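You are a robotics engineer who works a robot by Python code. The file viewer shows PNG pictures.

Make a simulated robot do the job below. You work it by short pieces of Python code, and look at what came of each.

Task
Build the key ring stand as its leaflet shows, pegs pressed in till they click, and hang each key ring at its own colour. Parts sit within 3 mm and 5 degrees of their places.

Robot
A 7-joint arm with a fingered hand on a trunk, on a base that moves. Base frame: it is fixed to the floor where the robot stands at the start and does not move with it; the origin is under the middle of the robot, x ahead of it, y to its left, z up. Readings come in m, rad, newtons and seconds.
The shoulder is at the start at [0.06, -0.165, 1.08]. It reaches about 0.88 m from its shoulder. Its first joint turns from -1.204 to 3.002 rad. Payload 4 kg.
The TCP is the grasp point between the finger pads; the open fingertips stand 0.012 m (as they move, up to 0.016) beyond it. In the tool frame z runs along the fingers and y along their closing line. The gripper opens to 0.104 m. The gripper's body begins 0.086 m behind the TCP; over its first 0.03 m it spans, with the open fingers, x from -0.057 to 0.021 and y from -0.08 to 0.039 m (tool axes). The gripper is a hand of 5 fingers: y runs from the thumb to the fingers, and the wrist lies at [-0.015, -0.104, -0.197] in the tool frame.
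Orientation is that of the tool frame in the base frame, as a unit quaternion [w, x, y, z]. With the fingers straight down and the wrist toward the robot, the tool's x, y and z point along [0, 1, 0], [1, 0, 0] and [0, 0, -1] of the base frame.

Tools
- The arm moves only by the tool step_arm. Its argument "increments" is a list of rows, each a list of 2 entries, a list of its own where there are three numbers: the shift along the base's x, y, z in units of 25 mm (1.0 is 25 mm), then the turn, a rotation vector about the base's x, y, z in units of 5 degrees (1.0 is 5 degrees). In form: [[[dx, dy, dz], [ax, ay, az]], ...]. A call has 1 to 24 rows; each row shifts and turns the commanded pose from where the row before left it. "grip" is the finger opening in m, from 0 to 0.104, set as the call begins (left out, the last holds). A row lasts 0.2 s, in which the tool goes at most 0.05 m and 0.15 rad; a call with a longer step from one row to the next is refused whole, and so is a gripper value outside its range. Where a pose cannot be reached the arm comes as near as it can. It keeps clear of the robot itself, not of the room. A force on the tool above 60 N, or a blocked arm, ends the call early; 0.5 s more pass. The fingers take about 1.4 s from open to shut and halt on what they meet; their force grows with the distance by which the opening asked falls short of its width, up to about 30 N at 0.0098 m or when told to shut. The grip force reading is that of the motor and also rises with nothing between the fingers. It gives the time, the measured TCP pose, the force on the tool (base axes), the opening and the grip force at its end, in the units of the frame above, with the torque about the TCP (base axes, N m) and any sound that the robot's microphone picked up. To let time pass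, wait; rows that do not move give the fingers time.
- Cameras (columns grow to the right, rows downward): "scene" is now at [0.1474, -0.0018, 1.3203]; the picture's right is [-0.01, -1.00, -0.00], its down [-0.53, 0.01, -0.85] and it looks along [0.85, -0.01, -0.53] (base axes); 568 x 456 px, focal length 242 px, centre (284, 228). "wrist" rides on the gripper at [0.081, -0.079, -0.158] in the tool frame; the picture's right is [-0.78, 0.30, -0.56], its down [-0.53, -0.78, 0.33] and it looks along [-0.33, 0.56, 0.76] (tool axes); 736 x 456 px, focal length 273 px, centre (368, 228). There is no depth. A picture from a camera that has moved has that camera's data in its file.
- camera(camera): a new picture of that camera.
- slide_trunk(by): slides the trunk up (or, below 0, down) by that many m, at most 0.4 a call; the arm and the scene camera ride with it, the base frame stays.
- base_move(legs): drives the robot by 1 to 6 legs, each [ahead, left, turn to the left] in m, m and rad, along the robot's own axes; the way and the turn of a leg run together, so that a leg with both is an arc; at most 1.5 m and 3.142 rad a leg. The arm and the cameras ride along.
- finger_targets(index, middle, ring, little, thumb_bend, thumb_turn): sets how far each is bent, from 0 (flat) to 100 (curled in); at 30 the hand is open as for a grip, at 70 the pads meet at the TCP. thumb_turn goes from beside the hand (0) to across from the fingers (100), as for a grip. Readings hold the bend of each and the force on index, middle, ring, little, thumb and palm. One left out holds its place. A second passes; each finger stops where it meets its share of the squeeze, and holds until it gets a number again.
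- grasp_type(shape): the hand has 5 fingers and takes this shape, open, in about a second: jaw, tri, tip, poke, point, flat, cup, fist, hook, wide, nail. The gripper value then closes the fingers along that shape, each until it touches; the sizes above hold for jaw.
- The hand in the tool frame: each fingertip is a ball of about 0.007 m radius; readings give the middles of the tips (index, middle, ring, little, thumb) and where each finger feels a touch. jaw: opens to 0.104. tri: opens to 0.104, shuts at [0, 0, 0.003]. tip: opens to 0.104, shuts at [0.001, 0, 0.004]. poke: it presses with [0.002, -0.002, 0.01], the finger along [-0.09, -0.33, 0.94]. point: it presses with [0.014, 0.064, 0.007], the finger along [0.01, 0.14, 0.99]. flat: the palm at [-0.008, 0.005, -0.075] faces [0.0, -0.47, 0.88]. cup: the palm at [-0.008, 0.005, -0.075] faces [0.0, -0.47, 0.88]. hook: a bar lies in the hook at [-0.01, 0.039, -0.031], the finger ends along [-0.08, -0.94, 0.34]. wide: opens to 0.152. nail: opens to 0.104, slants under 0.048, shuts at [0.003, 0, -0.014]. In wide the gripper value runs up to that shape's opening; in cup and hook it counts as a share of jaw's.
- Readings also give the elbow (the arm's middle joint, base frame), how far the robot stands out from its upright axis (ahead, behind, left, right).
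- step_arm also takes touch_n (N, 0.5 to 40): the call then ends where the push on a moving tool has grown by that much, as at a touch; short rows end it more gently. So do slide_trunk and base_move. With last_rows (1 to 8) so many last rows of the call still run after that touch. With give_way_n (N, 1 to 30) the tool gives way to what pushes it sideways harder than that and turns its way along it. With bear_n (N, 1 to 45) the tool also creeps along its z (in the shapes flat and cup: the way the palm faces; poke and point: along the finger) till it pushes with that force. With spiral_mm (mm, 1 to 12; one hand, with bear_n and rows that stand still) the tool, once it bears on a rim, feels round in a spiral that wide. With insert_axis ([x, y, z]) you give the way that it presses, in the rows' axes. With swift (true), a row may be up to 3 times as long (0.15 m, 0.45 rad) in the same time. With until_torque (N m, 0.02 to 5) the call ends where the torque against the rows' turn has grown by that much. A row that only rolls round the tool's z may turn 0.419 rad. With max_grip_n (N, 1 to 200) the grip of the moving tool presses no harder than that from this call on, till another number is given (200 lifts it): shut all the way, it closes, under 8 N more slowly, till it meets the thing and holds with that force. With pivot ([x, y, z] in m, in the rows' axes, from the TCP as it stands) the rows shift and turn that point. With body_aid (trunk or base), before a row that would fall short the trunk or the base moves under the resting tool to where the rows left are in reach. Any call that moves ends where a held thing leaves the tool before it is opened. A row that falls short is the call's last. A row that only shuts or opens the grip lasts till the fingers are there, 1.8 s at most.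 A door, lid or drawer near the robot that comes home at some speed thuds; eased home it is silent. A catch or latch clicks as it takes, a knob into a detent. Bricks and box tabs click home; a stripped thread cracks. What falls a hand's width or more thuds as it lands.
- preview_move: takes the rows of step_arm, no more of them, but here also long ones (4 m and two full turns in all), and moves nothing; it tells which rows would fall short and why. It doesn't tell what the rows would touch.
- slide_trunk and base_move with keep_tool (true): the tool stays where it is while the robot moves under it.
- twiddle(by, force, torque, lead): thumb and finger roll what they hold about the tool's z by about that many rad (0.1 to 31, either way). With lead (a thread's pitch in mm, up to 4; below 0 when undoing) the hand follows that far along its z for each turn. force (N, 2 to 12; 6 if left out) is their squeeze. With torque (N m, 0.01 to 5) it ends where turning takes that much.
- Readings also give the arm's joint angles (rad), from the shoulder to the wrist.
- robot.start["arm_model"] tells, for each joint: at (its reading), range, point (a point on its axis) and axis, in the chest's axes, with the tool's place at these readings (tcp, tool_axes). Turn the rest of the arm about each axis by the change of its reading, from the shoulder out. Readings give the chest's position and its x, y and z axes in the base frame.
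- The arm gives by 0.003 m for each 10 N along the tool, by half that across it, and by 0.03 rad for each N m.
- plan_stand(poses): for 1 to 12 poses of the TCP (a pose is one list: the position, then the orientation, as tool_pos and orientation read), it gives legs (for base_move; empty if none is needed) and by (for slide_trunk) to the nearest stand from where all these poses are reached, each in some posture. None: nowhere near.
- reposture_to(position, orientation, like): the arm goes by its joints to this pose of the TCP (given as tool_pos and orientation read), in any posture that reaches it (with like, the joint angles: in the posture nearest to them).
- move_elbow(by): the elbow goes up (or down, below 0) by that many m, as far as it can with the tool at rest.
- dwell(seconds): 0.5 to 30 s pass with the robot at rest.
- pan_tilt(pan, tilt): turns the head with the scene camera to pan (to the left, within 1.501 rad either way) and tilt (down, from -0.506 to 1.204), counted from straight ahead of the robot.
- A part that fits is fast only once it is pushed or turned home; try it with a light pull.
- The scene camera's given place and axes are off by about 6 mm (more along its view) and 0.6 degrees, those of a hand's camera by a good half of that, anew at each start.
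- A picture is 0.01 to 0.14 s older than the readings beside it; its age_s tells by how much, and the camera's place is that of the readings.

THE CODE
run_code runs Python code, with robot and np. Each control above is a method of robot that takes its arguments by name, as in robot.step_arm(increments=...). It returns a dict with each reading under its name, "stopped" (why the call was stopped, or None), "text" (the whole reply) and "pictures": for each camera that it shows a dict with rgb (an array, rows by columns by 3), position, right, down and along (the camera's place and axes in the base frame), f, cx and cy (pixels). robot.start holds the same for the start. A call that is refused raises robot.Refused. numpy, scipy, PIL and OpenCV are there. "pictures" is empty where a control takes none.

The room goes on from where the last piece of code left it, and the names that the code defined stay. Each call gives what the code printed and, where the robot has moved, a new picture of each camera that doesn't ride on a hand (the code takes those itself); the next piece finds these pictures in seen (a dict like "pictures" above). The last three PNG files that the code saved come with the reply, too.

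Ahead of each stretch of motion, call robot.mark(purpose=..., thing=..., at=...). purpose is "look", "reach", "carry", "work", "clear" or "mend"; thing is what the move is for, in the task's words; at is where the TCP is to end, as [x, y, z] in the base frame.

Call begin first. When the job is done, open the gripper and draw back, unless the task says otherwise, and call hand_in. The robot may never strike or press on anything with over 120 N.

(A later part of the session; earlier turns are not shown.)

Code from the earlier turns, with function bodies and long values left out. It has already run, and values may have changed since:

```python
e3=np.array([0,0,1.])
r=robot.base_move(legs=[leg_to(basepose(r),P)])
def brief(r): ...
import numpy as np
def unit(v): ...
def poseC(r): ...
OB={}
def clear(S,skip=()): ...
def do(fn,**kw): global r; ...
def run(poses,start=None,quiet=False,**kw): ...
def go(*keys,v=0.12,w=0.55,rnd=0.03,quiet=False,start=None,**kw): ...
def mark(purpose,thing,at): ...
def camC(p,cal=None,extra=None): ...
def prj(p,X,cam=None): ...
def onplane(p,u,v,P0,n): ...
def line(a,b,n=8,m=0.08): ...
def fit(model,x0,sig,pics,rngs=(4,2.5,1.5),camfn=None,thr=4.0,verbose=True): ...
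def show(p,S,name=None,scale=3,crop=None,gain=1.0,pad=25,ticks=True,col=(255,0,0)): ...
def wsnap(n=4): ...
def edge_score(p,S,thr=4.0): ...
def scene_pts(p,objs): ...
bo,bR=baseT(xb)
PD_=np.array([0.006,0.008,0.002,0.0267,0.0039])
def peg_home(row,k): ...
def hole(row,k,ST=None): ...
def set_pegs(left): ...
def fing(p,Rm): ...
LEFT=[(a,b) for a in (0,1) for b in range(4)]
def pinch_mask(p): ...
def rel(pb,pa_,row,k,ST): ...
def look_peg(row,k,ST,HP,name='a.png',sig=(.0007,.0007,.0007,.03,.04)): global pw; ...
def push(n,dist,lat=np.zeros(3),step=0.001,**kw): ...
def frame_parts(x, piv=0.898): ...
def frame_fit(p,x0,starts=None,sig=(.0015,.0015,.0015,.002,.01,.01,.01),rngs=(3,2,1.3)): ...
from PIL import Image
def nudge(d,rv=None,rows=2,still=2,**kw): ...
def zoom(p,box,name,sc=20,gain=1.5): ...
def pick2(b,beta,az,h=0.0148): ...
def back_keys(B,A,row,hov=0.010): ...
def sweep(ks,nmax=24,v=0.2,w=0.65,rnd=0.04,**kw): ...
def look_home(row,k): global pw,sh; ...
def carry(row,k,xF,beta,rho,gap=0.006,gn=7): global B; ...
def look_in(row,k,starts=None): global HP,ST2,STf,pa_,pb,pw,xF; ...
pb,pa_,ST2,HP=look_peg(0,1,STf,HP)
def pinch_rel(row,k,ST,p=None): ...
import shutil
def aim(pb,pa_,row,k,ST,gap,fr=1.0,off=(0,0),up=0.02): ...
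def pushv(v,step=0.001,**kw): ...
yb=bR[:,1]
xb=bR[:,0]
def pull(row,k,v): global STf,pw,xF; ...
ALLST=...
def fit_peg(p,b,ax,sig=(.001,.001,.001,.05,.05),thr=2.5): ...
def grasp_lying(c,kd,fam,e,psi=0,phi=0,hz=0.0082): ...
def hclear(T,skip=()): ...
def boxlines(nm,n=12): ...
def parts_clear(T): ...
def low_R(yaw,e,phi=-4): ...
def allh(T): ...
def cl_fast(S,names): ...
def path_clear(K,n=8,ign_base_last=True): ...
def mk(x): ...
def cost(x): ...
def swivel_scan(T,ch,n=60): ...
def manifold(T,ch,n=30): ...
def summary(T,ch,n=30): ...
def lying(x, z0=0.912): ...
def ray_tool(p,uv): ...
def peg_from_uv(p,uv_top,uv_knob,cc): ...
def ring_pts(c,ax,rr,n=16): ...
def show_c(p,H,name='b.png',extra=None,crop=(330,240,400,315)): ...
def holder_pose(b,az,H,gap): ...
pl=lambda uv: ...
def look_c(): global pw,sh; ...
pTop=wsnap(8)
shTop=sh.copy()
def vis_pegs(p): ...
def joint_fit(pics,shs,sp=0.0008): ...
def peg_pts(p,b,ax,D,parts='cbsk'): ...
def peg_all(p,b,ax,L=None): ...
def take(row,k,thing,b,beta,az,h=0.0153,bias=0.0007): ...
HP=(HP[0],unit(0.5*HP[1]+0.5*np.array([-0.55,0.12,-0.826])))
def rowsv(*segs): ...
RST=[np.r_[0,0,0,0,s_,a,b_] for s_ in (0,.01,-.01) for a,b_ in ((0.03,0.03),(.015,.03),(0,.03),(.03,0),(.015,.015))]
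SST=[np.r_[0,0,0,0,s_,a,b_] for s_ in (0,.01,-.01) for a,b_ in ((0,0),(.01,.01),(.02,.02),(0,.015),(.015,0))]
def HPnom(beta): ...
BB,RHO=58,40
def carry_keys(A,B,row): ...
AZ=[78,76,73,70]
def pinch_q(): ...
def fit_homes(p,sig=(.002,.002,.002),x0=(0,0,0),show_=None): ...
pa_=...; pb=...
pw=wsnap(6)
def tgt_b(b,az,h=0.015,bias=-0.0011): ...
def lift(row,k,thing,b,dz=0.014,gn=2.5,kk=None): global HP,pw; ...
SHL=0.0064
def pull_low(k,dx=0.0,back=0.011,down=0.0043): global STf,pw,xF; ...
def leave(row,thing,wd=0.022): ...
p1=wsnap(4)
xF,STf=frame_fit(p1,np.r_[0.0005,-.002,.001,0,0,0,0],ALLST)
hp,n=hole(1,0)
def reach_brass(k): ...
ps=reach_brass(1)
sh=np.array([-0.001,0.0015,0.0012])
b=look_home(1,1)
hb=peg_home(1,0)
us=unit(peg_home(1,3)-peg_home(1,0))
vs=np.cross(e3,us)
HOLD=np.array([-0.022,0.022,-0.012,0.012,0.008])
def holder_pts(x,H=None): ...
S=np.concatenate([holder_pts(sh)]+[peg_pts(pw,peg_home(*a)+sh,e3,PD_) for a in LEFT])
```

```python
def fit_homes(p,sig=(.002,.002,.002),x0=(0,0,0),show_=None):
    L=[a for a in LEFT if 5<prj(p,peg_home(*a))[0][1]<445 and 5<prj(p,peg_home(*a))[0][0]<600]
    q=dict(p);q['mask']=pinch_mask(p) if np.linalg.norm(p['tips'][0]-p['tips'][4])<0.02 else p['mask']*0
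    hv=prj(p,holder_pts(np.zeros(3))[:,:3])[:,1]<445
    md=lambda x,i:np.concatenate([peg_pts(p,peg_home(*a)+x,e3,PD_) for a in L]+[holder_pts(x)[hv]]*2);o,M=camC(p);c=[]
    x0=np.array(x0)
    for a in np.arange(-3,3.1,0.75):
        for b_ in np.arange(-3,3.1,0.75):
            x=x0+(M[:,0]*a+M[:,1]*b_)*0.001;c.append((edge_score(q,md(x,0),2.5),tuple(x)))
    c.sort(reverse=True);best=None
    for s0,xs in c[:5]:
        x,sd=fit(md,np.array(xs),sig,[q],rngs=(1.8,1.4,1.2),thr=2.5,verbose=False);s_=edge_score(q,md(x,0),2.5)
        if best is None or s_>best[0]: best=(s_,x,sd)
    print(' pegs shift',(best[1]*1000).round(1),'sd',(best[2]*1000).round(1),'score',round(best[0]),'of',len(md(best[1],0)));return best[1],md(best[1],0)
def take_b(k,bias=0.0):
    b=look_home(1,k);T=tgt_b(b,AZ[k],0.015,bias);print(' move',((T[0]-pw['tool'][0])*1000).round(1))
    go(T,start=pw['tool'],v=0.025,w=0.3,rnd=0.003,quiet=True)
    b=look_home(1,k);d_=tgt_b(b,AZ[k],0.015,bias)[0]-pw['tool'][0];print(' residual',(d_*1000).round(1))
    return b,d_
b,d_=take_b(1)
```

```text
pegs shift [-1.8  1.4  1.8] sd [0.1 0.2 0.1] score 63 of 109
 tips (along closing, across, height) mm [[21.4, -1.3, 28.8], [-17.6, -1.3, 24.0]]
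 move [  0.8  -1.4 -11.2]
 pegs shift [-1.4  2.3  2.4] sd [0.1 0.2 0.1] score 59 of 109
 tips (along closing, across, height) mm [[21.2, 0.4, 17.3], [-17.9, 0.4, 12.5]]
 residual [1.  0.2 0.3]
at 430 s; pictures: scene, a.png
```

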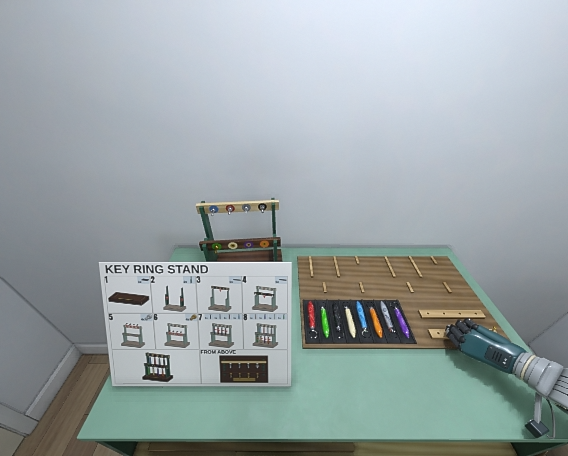

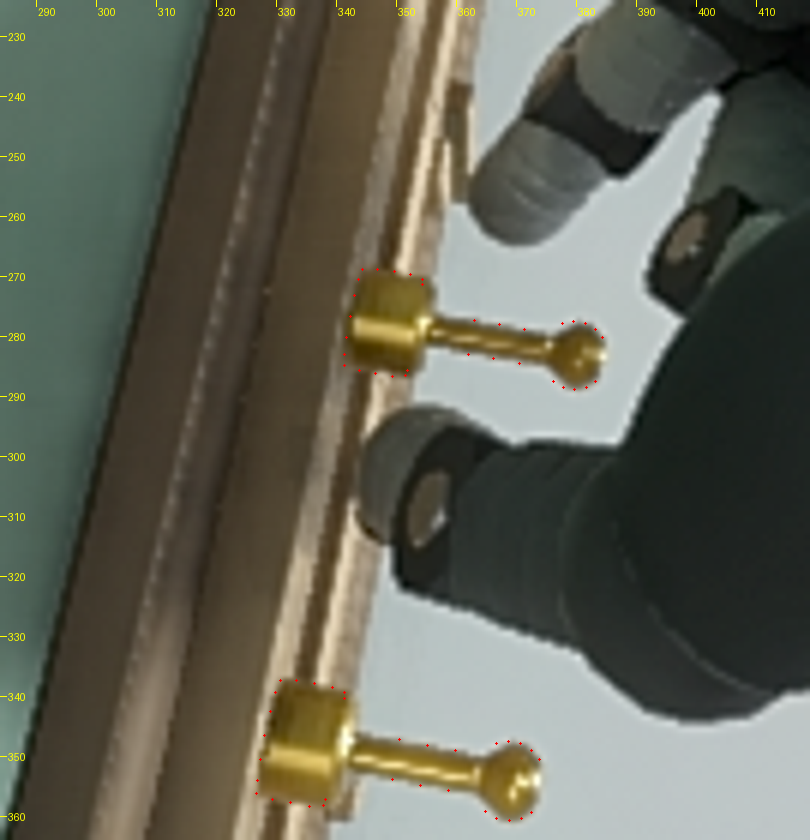

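```python
def close_b(k,d_):
    nudge(d_,rows=1,still=5,grip=0,max_grip_n=5)
    b=look_home(1,k);pinch_q();zoom(pw,(330,250,395,310),'b.png',13,1.4);return b
b=close_b(1,np.array([0.001,0.00055,0.0005]))
```

```text
stopped None | tcpC [0.8944 0.2031 0.9152] F [-0.3722 -0.521   0.7   ] M [-0.0536  0.0056  0.02  ] w 0.0001 gf 2.9
  axesC [-0.255 -0.485 -0.836] [-0.955  0.263  0.138] [ 0.153  0.834 -0.53 ] q [0.349, 1.484, -1.192, 1.435, 0.635, 0.681, -0.48]
  ff [4.0, 0.0, 0.0, 0.0, 4.6, 0.0] bend [69.0, 97.0, 98.0, 99.0, 70.0, 100.0] baseC [ 0.4221 -0.276 ] 90.1 chestz 1.3021 elbowC [ 0.9208 -0.1941  1.2613]
  >> mean force: [0.01, -0.35, 0.26] | touch: [[0.0004, 0.001, 0.0041], -, -, -, [0.0011, -0.0026, 0.0043]] | joints allow a turn about the tool's z of: [2.967, -2.618]
 pegs shift [-1.1  2.7  1.4] sd [0.1 0.2 0.1] score 53 of 109
 tips (along closing, across, height) mm [[7.8, -1.0, 16.1], [-7.8, -1.3, 15.0]]
pinch: tips 15.6 mm apart, mid [ 0.6 -1.3  4. ], touch mid [ 0.8 -0.8  4.2], stem to near side -0.1
at 432 s; pictures: scene, a.png, b.png
```

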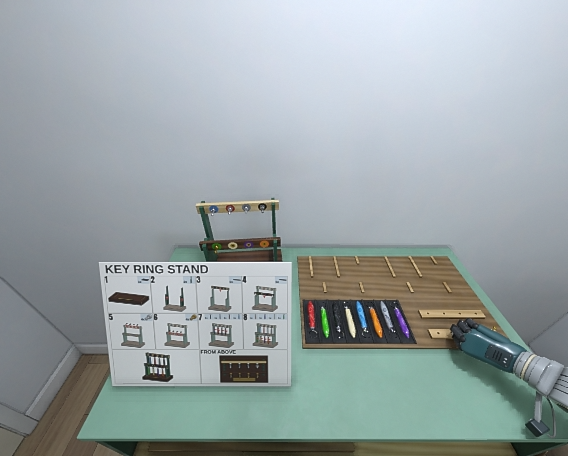

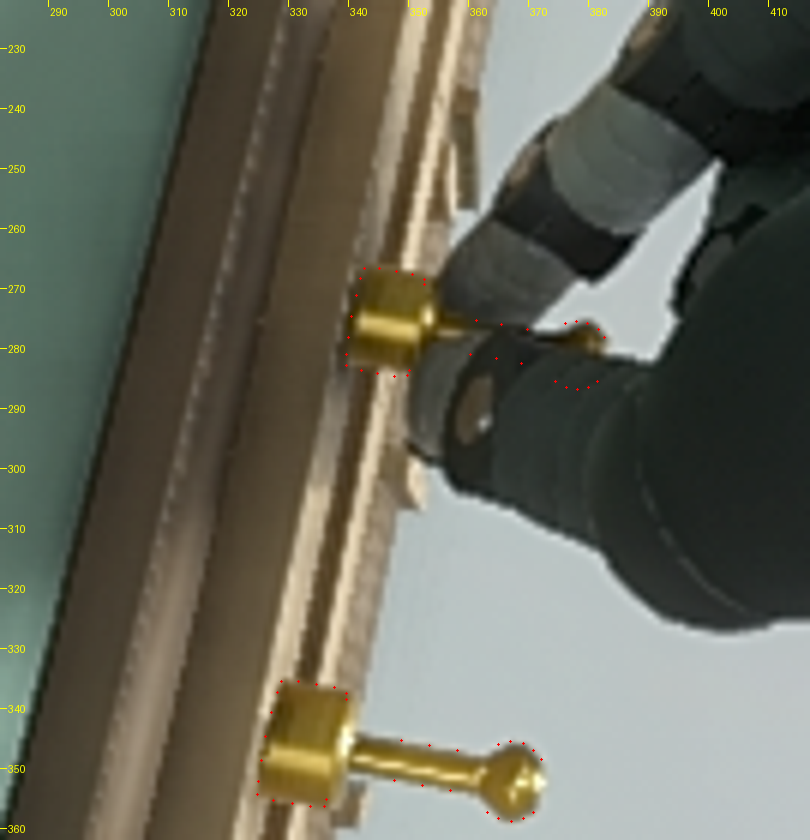

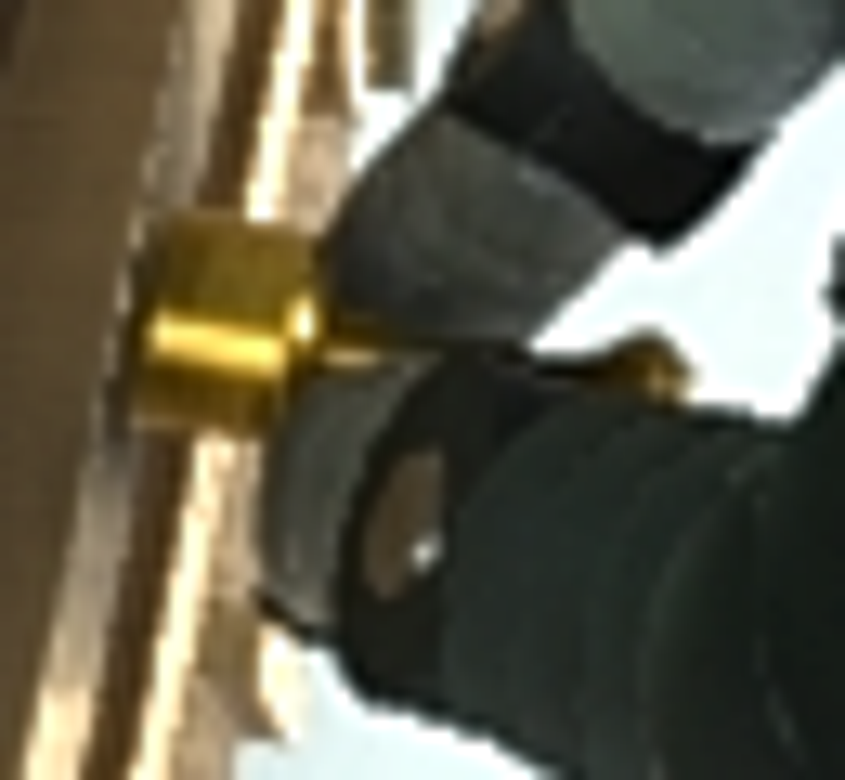

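```python
def offs():
    T=np.array(r['fingertips']);t=r.get('touch');be=np.radians(BB)
    if not t or t[0] is None or t[4] is None: return 0,9
    return np.linalg.norm(T[0]-T[4]),((np.array(t[0])+np.array(t[4]))/2-(T[0]+T[4])/2)@[np.cos(be),0,-np.sin(be)]
def lift_carry(k,b):
    global xF,HP
    lift(1,k,'brass peg',b);shutil.copy('a.png','b.png');d,o=offs()
    if d<0.0143 or not -0.001<o<0.0015: print('NOT SURE');return False
    HP=(HP[0],unit(0.6*HP[1]+0.4*np.array([-0.843,0.08,-0.532])))
    xF=np.r_[0.0005,-0.002,0.0005,0,0,0.003,0.003]
    ps=carry(1,k,xF,BB,RHO,gap=0.005);print(min(clear(fing(*T)) for T in ps[2:]))
    run(ps);pinch_q();look_in(1,k);pinch_rel(1,k,ST2);return True
lift_carry(1,b)
```

```text
stopped None | tcpC [0.8924 0.2027 0.9297] F [-0.4121 -0.0127 -0.8   ] M [ 0.022  -0.0042  0.02  ] w 0.0001 gf 2.3
  axesC [-0.255 -0.485 -0.836] [-0.955  0.263  0.138] [ 0.153  0.834 -0.53 ] q [0.354, 1.518, -1.183, 1.473, 0.639, 0.668, -0.469]
  ff [3.6, 0.0, 0.1, 0.0, 3.6, 0.0] bend [66.0, 97.0, 99.0, 99.0, 70.0, 100.0] baseC [ 0.4221 -0.276 ] 90.1 chestz 1.3022 elbowC [ 0.9272 -0.1985  1.272 ]
  >> touch: [[0.0, 0.0022, 0.0045], -, -, -, [0.0007, -0.002, 0.004]] | joints allow a turn about the tool's z of: [2.793, -2.793]
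 peg change [-1.1  0.3 -0.1] [0.1 3. ] score 17.3
 in hand (array([ 0.0144, -0.0024,  0.0113]), array([-0.841 ,  0.0868, -0.534 ])) tips [[0.002, 0.0068, 0.0049], [0.0002, -0.0071, 0.003]]
pinch: tips 14.1 mm apart, mid [ 1.1 -0.2  4. ], touch mid [0.4 0.1 4.2], stem to near side -0.7
NOT SURE
at 433 s; pictures: scene, a.png, b.png
```

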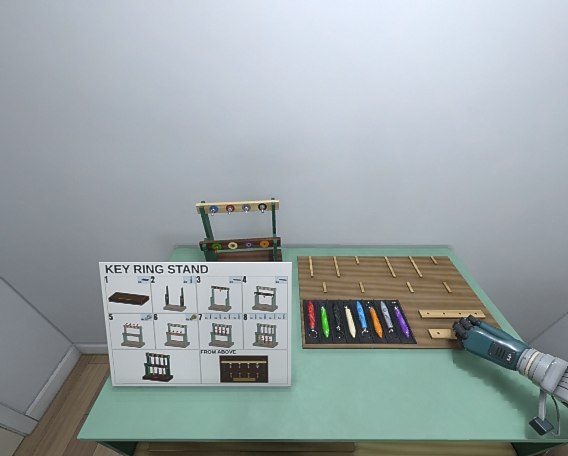

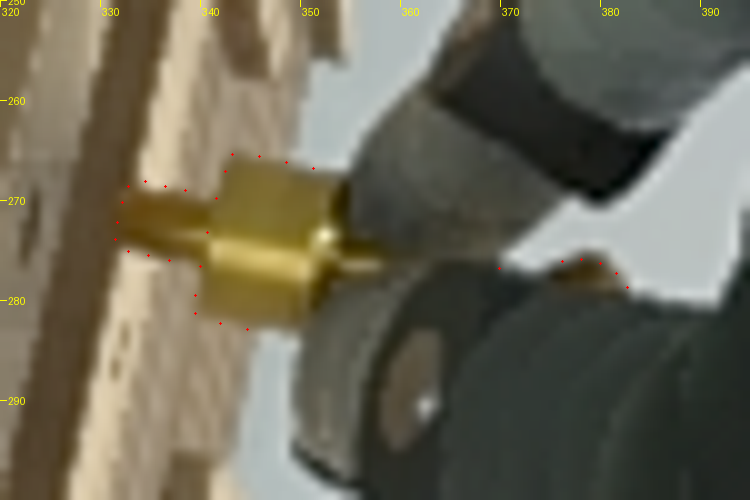

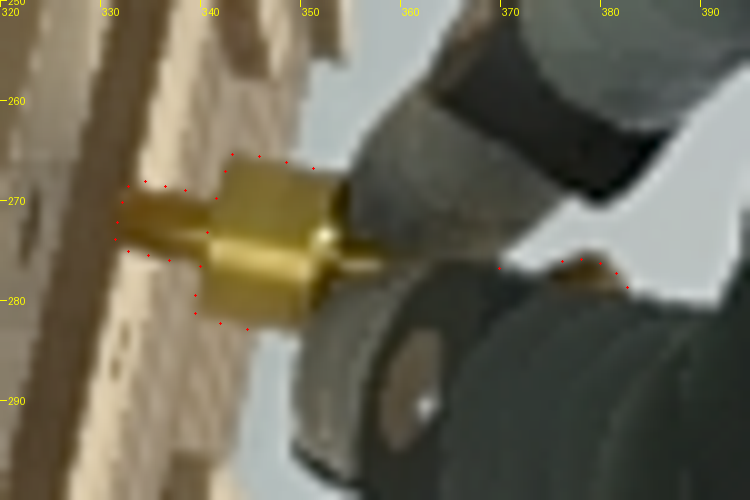

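```python
pa0=wsnap(8);do('dwell',seconds=1.5);brief(r);pinch_q();pa1=wsnap(8)
W=np.concatenate([p_['rgb'][255:295,325:390] for p_ in (pa0,pa1)],0);Image.fromarray(np.clip(W*1.4,0,255).astype(np.uint8)).resize((65*11,80*11),Image.BICUBIC).save('a.png')
import cv2
g0,g1=[p_['rgb'][263:286,330:354].astype(np.float32).mean(2) for p_ in (pa0,pa1)];print(cv2.phaseCorrelate(g0,g1))
```

```text
stopped None | tcpC [0.8924 0.2027 0.9296] F [-0.2469  0.138  -0.4   ] M [-0.0508 -0.004   0.    ] w 0.0001 gf 2.8
  axesC [-0.255 -0.485 -0.836] [-0.955  0.263  0.138] [ 0.153  0.834 -0.53 ] q [0.354, 1.518, -1.185, 1.473, 0.639, 0.668, -0.469]
  ff [3.6, 0.0, 0.1, 0.0, 3.6, 0.0] bend [66.0, 97.0, 99.0, 99.0, 70.0, 100.0] baseC [ 0.4221 -0.276 ] 90.1 chestz 1.3021 elbowC [ 0.9272 -0.1985  1.272 ]
  >> mean force: [-0.16, 0.05, -0.23] | touch: [[0.0011, 0.0017, 0.0046], -, -, -, [0.0011, -0.0015, 0.0043]]
pinch: tips 14.1 mm apart, mid [ 1.1 -0.2  4. ], touch mid [1.1 0.1 4.4], stem to near side -0.4
((-0.31820893148275786, 0.05444949493597839), 1.0744089413848188)
at 435 s; pictures: scene, a.png
```

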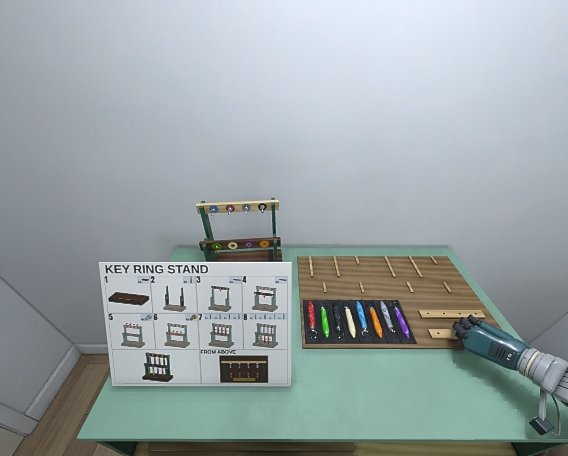

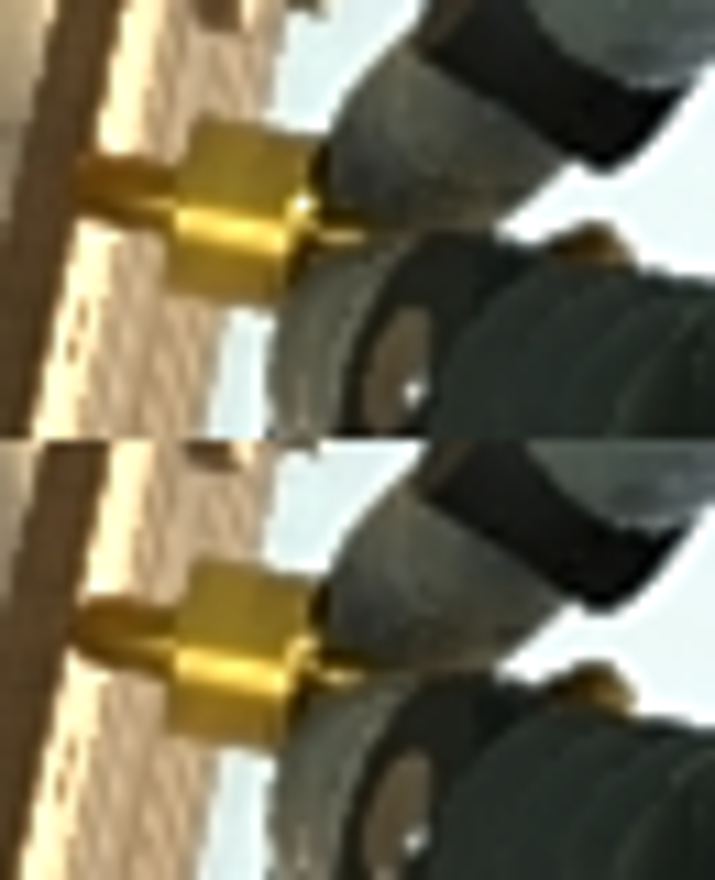

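```python
def carry_b(k):
    global xF,HP
    HP=(HP[0],unit(0.6*HP[1]+0.4*np.array([-0.843,0.08,-0.532])))
    xF=np.r_[0.0005,-0.002,0.0005,0,0,0.003,0.003]
    ps=carry(1,k,xF,BB,RHO,gap=0.005);print(min(clear(fing(*T)) for T in ps[2:]))
    run(ps);pinch_q();look_in(1,k);pinch_rel(1,k,ST2)
carry_b(1)
```

```text
check: n 27 arm (0.029, 'leaflet', 26) hand (0.019, 'leaflet', 26) ikerr 0.0 jmargin 0.5 q end [ 1.34  0.1  -1.44  1.21 -2.12  1.33 -0.07] elbow [0.606 0.113 1.226]
(0.021, 'lowrail')
stopped None | tcpC [0.2818 0.3799 1.0355] F [ 0.7552 -0.0981  0.3   ] M [ 0.0123 -0.0069 -0.01  ] w 0.0001 gf 2.4
  axesC [0.379 0.875 0.302] [ 0.673 -0.036 -0.739] [-0.635  0.483 -0.602] q [1.361, 0.124, -1.471, 1.255, -2.091, 1.321, -0.044]
  ff [3.8, 0.0, 0.1, 0.1, 3.5, 0.0] bend [68.0, 96.0, 98.0, 99.0, 70.0, 100.0] baseC [ 0.4221 -0.276 ] 90.0 chestz 1.3023 elbowC [0.608  0.1143 1.2327]
  >> touch: [[0.0017, 0.0004, 0.0046], -, -, -, [0.0018, -0.0028, 0.0045]] | joints allow a turn about the tool's z of: [3.491, -1.222]
pinch: tips 15.5 mm apart, mid [ 1.2 -1.2  4.2], touch mid [ 1.7 -1.2  4.6], stem to near side 0.1
 base shift [ 0.1 -2.6  1.4] yaw -0.01 sway -0.15 rock L,R [ 0.05 -0.03] score 205
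 peg change [-0.4  0.4  0.2] [ 0.3 -0.2] score 19.6
fit med|res| px [(0.22, 86)]
 change [-0.1  0.  -0.3] mm [ 0.04 -0.06 -0.09] deg  sd [0.1 0.1 0.2] [0.25 0.18 0.06]
 tip vs hole (right, up, gap) mm [0.45 2.29 5.87]  axis tilt (right,up) deg [0.4 0.2]
 in hand (array([ 0.0147, -0.0028,  0.0117]), array([-0.8384,  0.0884, -0.5379])) tips [[0.0023, 0.0065, 0.0049], [0.0, -0.0088, 0.0036]]
  PC vs hole (right,up,out) mm [ 0.4  0.9 28.5]
  tips vs hole (right,up,out) mm [ 0.   1.5 27.8]
  touch vs hole (right,up,out) mm [ 0.1  1.5 27.1]
at 441 s; pictures: scene, a.png
```

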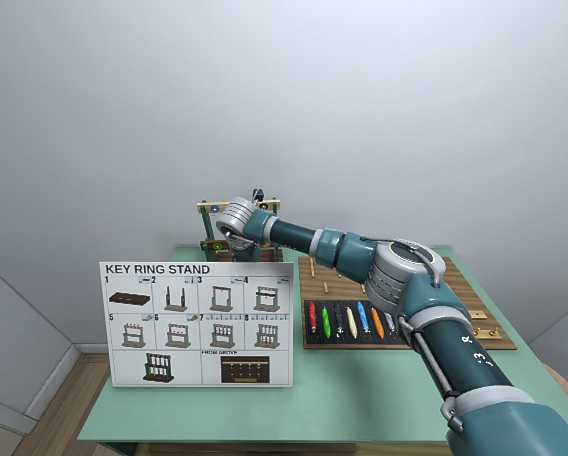

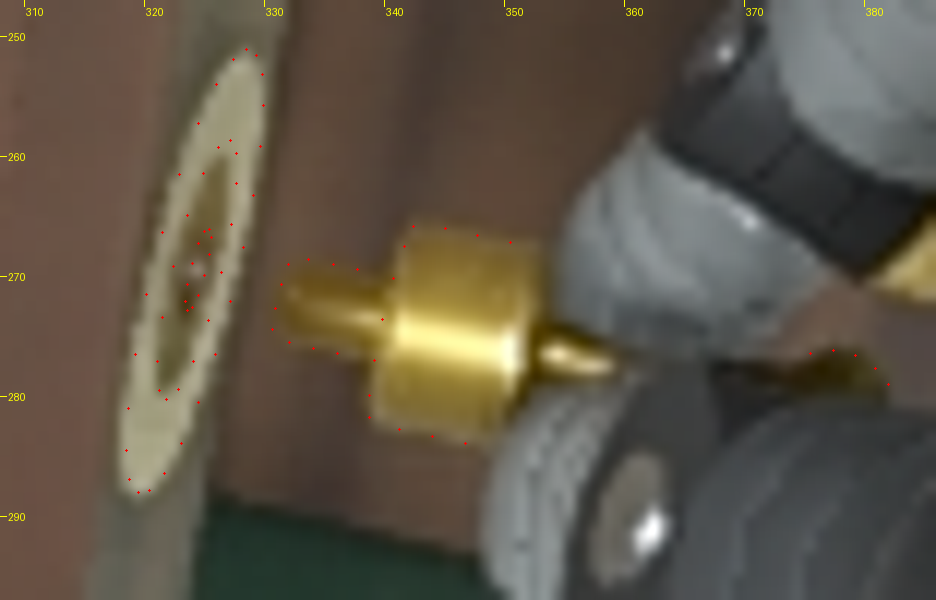

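```python
def start_low(k):
    mark('work','brass peg',hole(1,k)[0]-bR[:,1]*0.008)
    go(aim(pb,pa_,1,k,ST2,0.0005,fr=0.7,off=(0.0001,0.0003),up=0.02),start=pw['tool'],v=0.02,w=0.2,rnd=0.002,quiet=True)
    look_in(1,k);pinch_rel(1,k,ST2);shutil.copy('a.png','b.png')
    hp,n=hole(1,k,ST2);e_=ST2[4][1][1].T@(pb-pa_*SHL-hp)
    if np.abs(e_[:2]).max()>0.0013 or not -0.001<e_[2]<0.003: print('NOT LINED UP');return
    lat=-xb*e_[0]*0.8-e3*(e_[1]-0.0003)*0.8
    do('step_arm',increments=rowsv((yb*0.0005+lat,1),(yb*(max(e_[2],0)+0.0015),2),(yb*0.0052+e3*0.0034,4)),touch_n=3.5,max_grip_n=6);brief(r)
    look_in(1,k,RST+[np.zeros(7)]);pinch_rel(1,k,ST2);pinch_q()
start_low(1)
```

```text
base shift [ 0.6 -1.9  1.1] yaw 0.0 sway -0.19 rock L,R [0.16 0.14] score 188
 peg change [ 0.1  0.  -0. ] [-0.1  0.1] score 18.5
fit med|res| px [(0.22, 80)]
 change [-0.1  0.1 -0.5] mm [-0.03 -0.01 -0.12] deg  sd [0.2 0.1 0.2] [0.26 0.18 0.06]
 tip vs hole (right, up, gap) mm [-0.78 -0.3   1.13]  axis tilt (right,up) deg [0.4 0.6]
 in hand (array([ 0.0147, -0.0027,  0.0117]), array([-0.8398,  0.0873, -0.5358])) tips [[0.0023, 0.0065, 0.0049], [0.0, -0.0088, 0.0036]]
  PC vs hole (right,up,out) mm [-0.9 -1.5 23.8]
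  tips vs hole (right,up,out) mm [-1.3 -0.9 23.1]
  touch vs hole (right,up,out) mm [-1.2 -0.5 22.8]
stopped None | tcpC [0.2802 0.3922 1.0367] F [ 1.2435 -2.5581  0.3   ] M [-0.0027  0.0096 -0.02  ] w 0.0001 gf 3.1
  axesC [0.377 0.878 0.294] [ 0.674 -0.042 -0.738] [-0.635  0.477 -0.607] q [1.367, 0.098, -1.463, 1.18, -2.068, 1.309, -0.093]
  ff [4.4, 0.0, 0.0, 0.1, 4.3, 0.0] bend [68.0, 97.0, 98.0, 99.0, 70.0, 100.0] baseC [ 0.4221 -0.276 ] 90.1 chestz 1.3022 elbowC [0.6014 0.1186 1.2361]
  >> touch: [[0.0019, 0.0021, 0.0058], -, -, -, [0.0006, -0.0028, 0.0036]] | joints allow a turn about the tool's z of: [3.491, -1.222]
 base shift [-0.1 -2.5  1.8] yaw -0.03 sway -0.08 rock L,R [1.93 1.72] score 190
 peg change [-0.  -0.8 -0. ] [ 0.3 -1. ] score 18.5
fit med|res| px [(0.16, 82)]
 change [-0.1  0.1 -0.2] mm [ 0.2   0.05 -0.05] deg  sd [0.2 0.1 0.2] [0.25 0.18 0.05]
 tip vs hole (right, up, gap) mm [ 0.22  0.18 -0.76]  axis tilt (right,up) deg [ 1.2 -1.4]
 in hand (array([ 0.014 , -0.0027,  0.0113]), array([-0.8358,  0.1044, -0.539 ])) tips [[0.0023, 0.0065, 0.0049], [-0.0007, -0.008, 0.0023]]
  PC vs hole (right,up,out) mm [ 0.3 -1.6 21.1]
  tips vs hole (right,up,out) mm [ 0.4 -1.  21.1]
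  touch vs hole (right,up,out) mm [ 0.2 -1.8 20.1]
pinch: tips 15.0 mm apart, mid [ 0.8 -0.8  3.6], touch mid [ 1.2 -0.4  4.7], stem to near side -0.7
at 444 s; pictures: scene, b.png, a.png
```

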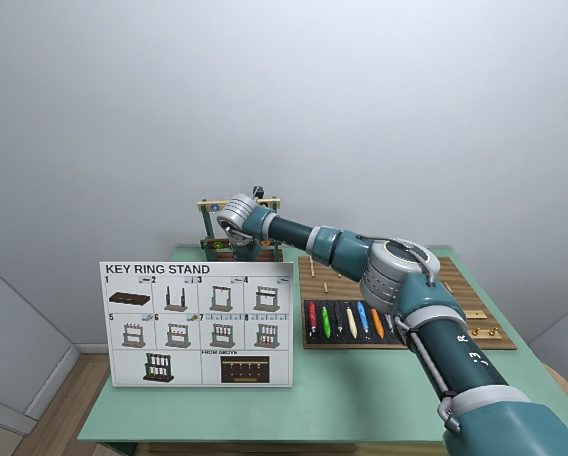

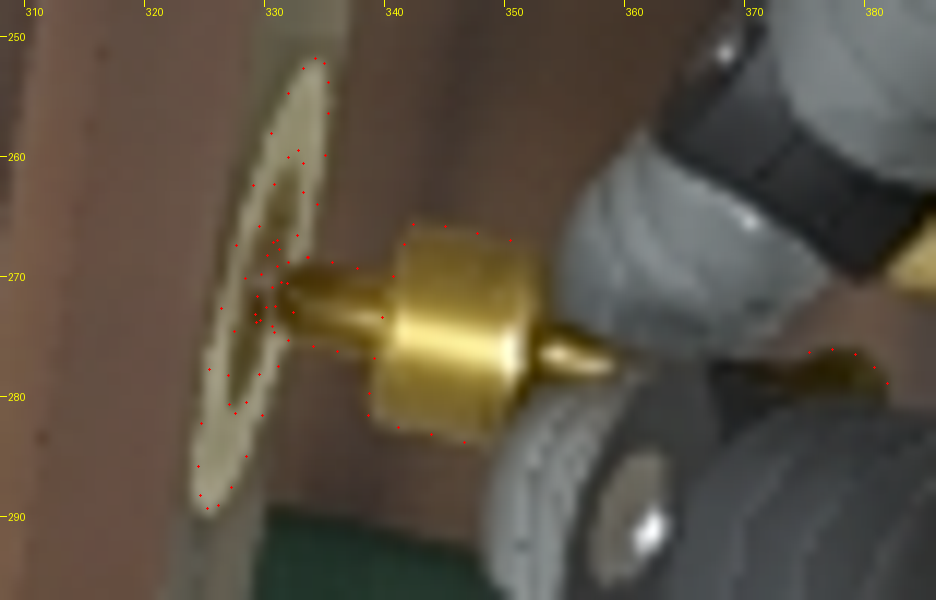

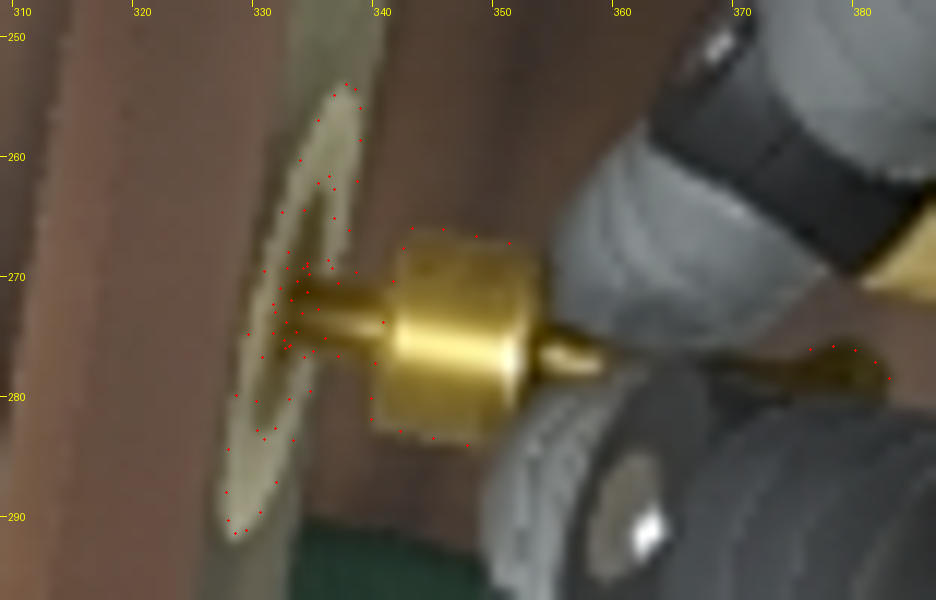

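```python
def press_low(k,dx,dz,L=0.012):
    do('step_arm',increments=rowsv((yb*0.003+e3*(dz+0.0007)+xb*dx,3),(yb*(L-0.003)+e3*0.0008,8)),touch_n=9,max_grip_n=7);brief(r);heard='snap' in r['text']
    look_in(1,k,SST+[np.r_[0,0,0,0,0,.01,.035],np.r_[0,0,0,0,0,.035,.01]]);pinch_rel(1,k,ST2);pinch_q();return heard
heard=press_low(1,-0.0002,0.0014);print(heard)
```

```text
stopped None | tcpC [0.2779 0.4013 1.039 ] F [ 1.6263 -8.6853 -1.9   ] M [-0.0412 -0.0013  0.    ] w 0.0001 gf 6.8
  axesC [0.374 0.881 0.291] [ 0.674 -0.043 -0.737] [-0.637  0.472 -0.61 ] q [1.374, 0.07, -1.457, 1.114, -2.053, 1.3, -0.134]
  ff [11.6, 0.1, 0.0, 0.0, 8.0, 0.1] bend [67.0, 100.0, 100.0, 100.0, 70.0, 100.0] baseC [ 0.4221 -0.2761] 90.1 chestz 1.3017 elbowC [0.5915 0.1181 1.2362]
  >> touch: [[0.0015, 0.0032, 0.0051], -, -, -, [0.0001, -0.0021, 0.0037]] | joints allow a turn about the tool's z of: [3.491, -1.222] | heard: snap
 base shift [-0.6 -1.6  1.3] yaw -0.12 sway -0.32 rock L,R [2.4  2.51] score 173
 peg change [ 0.6 -0.9 -0.9] [-1.3  1.5] score 14.0
fit med|res| px [(0.21, 72)]
 change [-0.2  0.1 -0. ] mm [ 0.15  0.03 -0.08] deg  sd [0.2 0.1 0.3] [0.25 0.19 0.06]
 tip vs hole (right, up, gap) mm [ 0.06  1.27 -7.22]  axis tilt (right,up) deg [-0.8 -1.6]
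 in hand (array([ 0.0133, -0.0016,  0.0111]), array([-0.8501,  0.0782, -0.5208])) tips [[0.0011, 0.0058, 0.005], [-0.0013, -0.0064, 0.0021]]
  PC vs hole (right,up,out) mm [-0.6  0.2 13.8]
  tips vs hole (right,up,out) mm [-0.6  0.2 14.5]
  touch vs hole (right,up,out) mm [-0.1 -0.6 13.4]
pinch: tips 12.8 mm apart, mid [-0.1 -0.3  3.6], touch mid [0.8 0.6 4.4], stem to near side -0.2
True
at 447 s; pictures: scene, a.png
```

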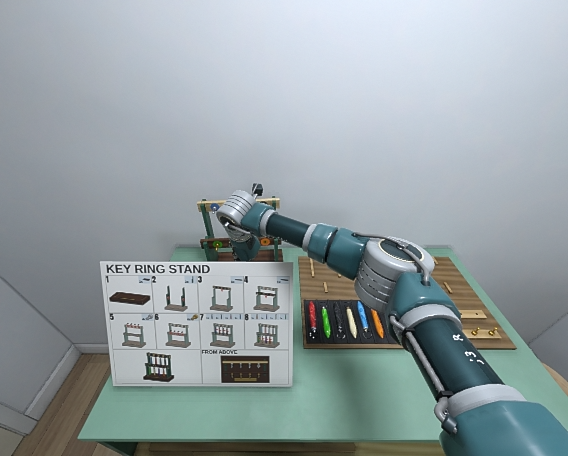

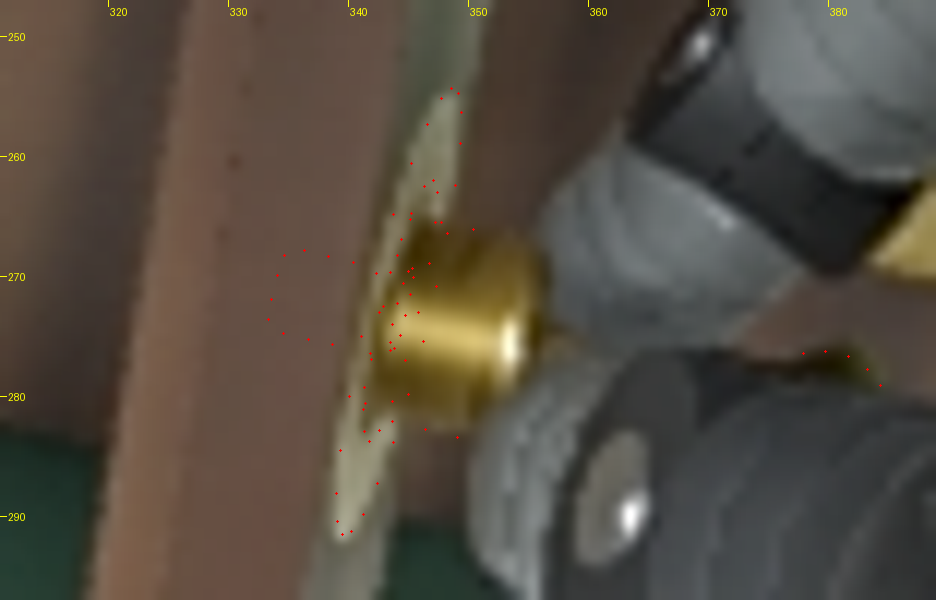

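```python
def finish_low(k,dx):
    global xF,STf,p1
    pull_low(k,dx=dx,back=0.0128,down=0.0058)
    leave(1,'brass peg');p1=wsnap(4)
    xF,STf=frame_fit(p1,np.r_[0.0005,-.002,.001,0,0,0,0],ALLST)
    show(p1,scene_pts(p1,STf),'c.png',scale=2.2,crop=(150,60,560,456),gain=1.3)
    hp,n=hole(1,k);OB[f'bp{k}']=(hp+n*0.0155,bR.copy(),np.array([0.005,0.0155,0.005]))
finish_low(1,0.0008)
ps=reach_brass(2);run(ps)
sh=np.array([-0.0015,0.002,0.0018]);b,d_=take_b(2,bias=0.0006)
S=np.concatenate([holder_pts(sh)]+[peg_pts(pw,peg_home(*a)+sh,e3,PD_) for a in LEFT])
show(pw,S,'b.png',scale=2.8,crop=(280,110,420,440),gain=1.5)
```

```text
stopped None | tcpC [0.2813 0.393  1.0334] F [-0.2868  0.6463  0.5   ] M [ 0.0054 -0.0192 -0.02  ] w 0.0001 gf 3.4
  axesC [0.378 0.877 0.296] [ 0.675 -0.042 -0.737] [-0.634  0.478 -0.608] q [1.363, 0.099, -1.468, 1.182, -2.073, 1.304, -0.089]
  ff [4.0, 0.0, 0.0, 0.1, 4.5, 0.0] bend [67.0, 97.0, 99.0, 100.0, 70.0, 100.0] baseC [ 0.4221 -0.2759] 90.1 chestz 1.3022 elbowC [0.6006 0.1153 1.2347]
  >> touch: [[-0.0003, -0.0004, 0.0041], -, -, -, [0.001, -0.0028, 0.0043]] | joints allow a turn about the tool's z of: [3.491, -1.222]
 base shift [-0.4 -1.6  0.6] yaw -0.06 sway -0.02 rock L,R [0.12 0.19] score 154
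  PC vs hole (right,up,out) mm [ 0.4 -2.  16.2]
  tips vs hole (right,up,out) mm [-0.4 -0.4 15.7]
  touch vs hole (right,up,out) mm [-0.6 -1.3 16.1]
stopped None | tcpC [0.3057 0.3878 1.0556] F [ 0.0127 -0.4121  0.2   ] M [ 0.0192  0.0054 -0.02  ] w 0.0208 gf 0.0
  axesC [0.378 0.877 0.296] [ 0.675 -0.042 -0.737] [-0.634  0.478 -0.608] q [1.389, 0.183, -1.449, 1.288, -2.049, 1.344, -0.08]
  ff [0.1, 0.0, 0.1, 0.0, 0.1, 0.0] bend [60.0, 93.0, 95.0, 96.0, 61.0, 100.0] baseC [ 0.4221 -0.276 ] 90.1 chestz 1.3021 elbowC [0.6302 0.1147 1.2437]
  >> joints allow a turn about the tool's z of: [3.491, -1.222]
 base shift [-1.5 -2.6 -0.4] yaw -0.02 sway -0.02 rock L,R [-0.03  0.15] score 209
check: n 27 arm (0.054, 'leaflet', 0) hand (0.028, 'counter', 26) ikerr 0.0 jmargin 0.62 q end [ 0.41  1.49 -1.26  1.31  0.62  0.77 -0.39] elbow [ 0.925 -0.192  1.263]
 fingers (0.021, 'PR0')
stopped None | tcpC [0.9368 0.1992 0.9271] F [ 0.5065 -0.6881 -0.1   ] M [ 0.0123 -0.0069 -0.01  ] w 0.0208 gf 0.1
  axesC [-0.275 -0.464 -0.842] [-0.944  0.296  0.145] [ 0.182  0.835 -0.52 ] q [0.407, 1.504, -1.255, 1.337, 0.63, 0.764, -0.414]
  ff [0.0, 0.0, 0.0, 0.0, 0.0, 0.0] bend [60.0, 93.0, 95.0, 96.0, 61.0, 100.0] baseC [ 0.4221 -0.276 ] 90.1 chestz 1.3012 elbowC [ 0.9254 -0.1957  1.2661]
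  >> joints allow a turn about the tool's z of: [2.793, -2.793]
 pegs shift [-1.5  1.   0.3] sd [0.1 0.2 0.1] score 59 of 86
 tips (along closing, across, height) mm [[21.3, 0.4, 30.5], [-17.4, 3.1, 26.6]]
 move [  2.1   2.3 -13.2]
 pegs shift [-2.4  1.6  1.3] sd [0.1 0.2 0.1] score 49 of 86
 tips (along closing, across, height) mm [[19.2, -2.0, 17.5], [-19.6, 0.7, 13.7]]
 residual [-0.7  0.6 -0.3]
at 460 s; pictures: scene, c.png, a.png, b.png
```

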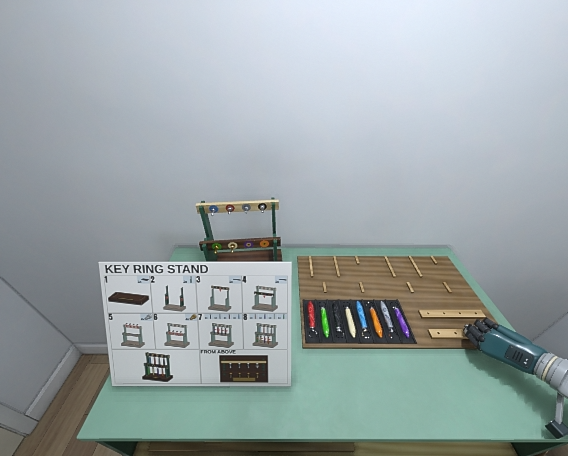

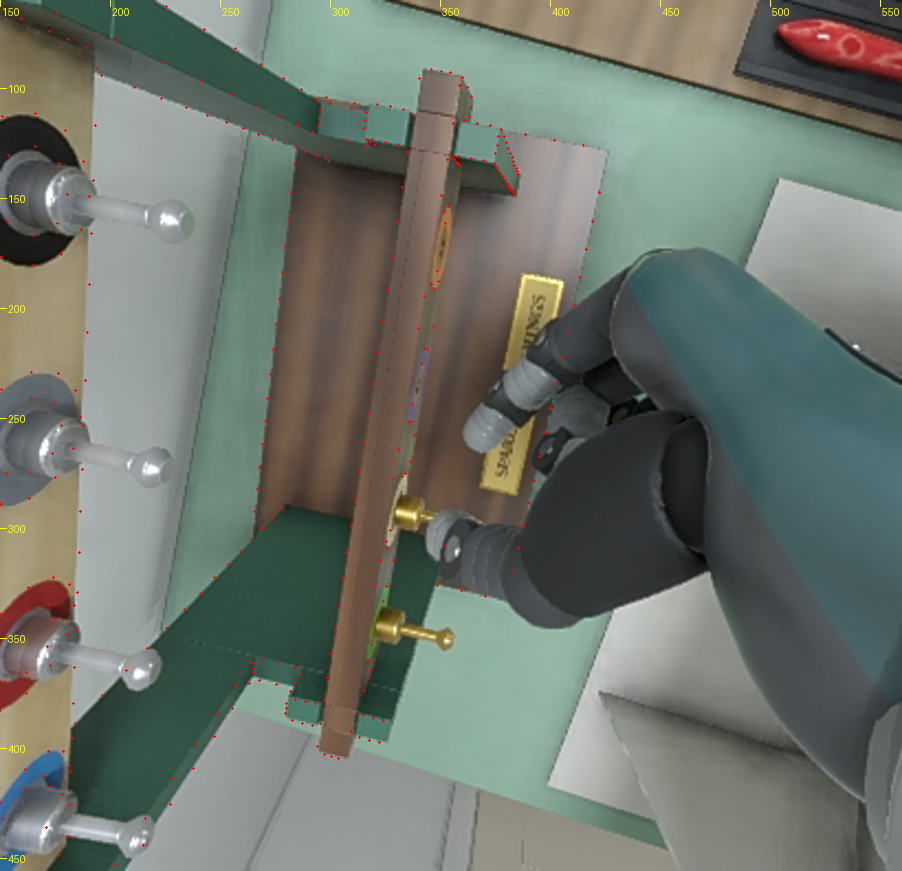

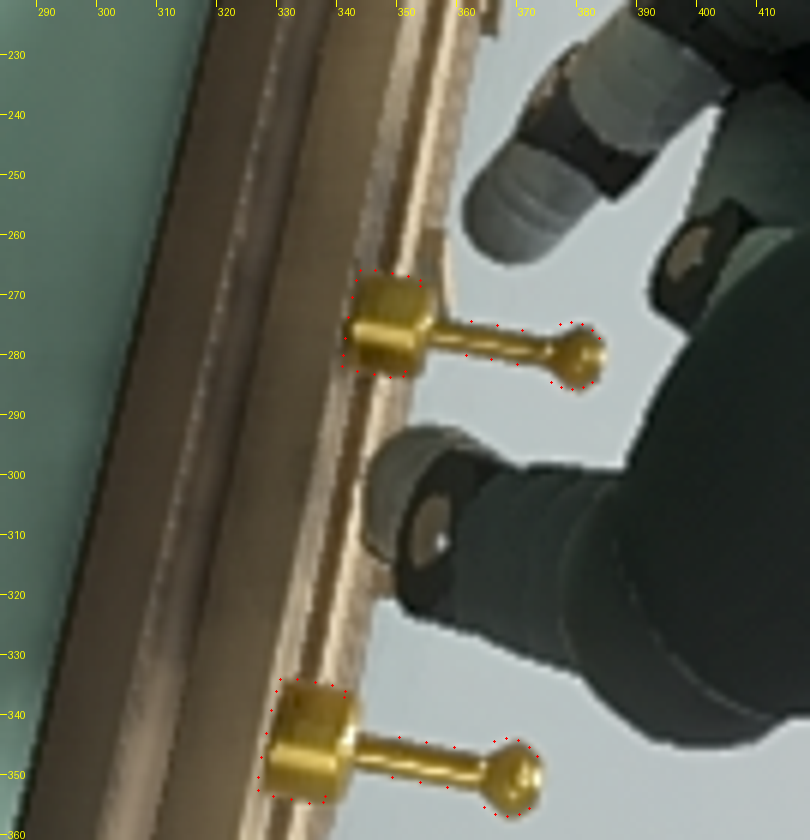

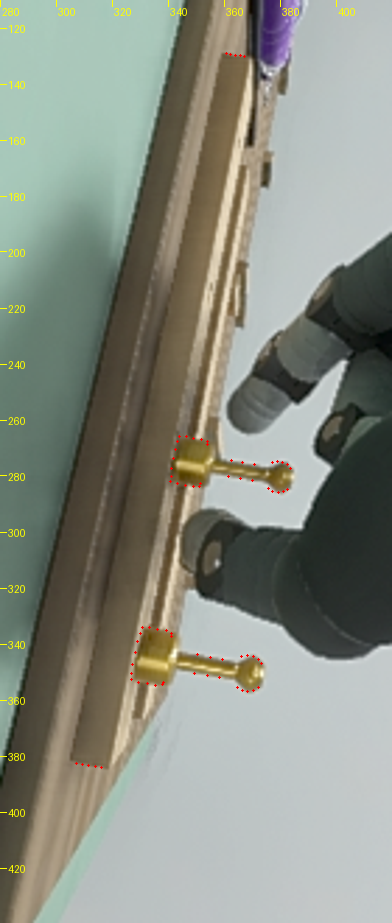

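```python
b=close_b(2,np.array([-0.0004,0.00065,0.0006]))
```

```text
stopped None | tcpC [0.9397 0.2019 0.9139] F [0.0981 0.7552 1.4   ] M [-0.0069 -0.0123 -0.01  ] w 0.0002 gf 2.9
  axesC [-0.276 -0.474 -0.836] [-0.943  0.3    0.142] [ 0.183  0.828 -0.53 ] q [0.408, 1.468, -1.255, 1.29, 0.6, 0.77, -0.391]
  ff [3.0, 0.0, 0.0, 0.1, 2.9, 0.0] bend [69.0, 97.0, 98.0, 99.0, 69.0, 100.0] baseC [ 0.4221 -0.276 ] 90.1 chestz 1.3012 elbowC [ 0.923  -0.1892  1.2578]
  >> mean force: [0.07, 0.15, 1.58] | touch: [[0.0032, 0.0021, 0.0037], -, -, -, [0.0022, -0.0035, 0.0043]] | joints allow a turn about the tool's z of: [2.793, -2.793]
 pegs shift [-2.3  1.5  2.2] sd [0.1 0.2 0.1] score 43 of 86
 tips (along closing, across, height) mm [[7.1, -1.0, 14.1], [-7.6, -1.4, 15.9]]
pinch: tips 14.8 mm apart, mid [ 0.5 -1.2  3.8], touch mid [ 2.7 -0.7  4. ], stem to near side 1.0
at 462 s; pictures: scene, a.png, b.png
```

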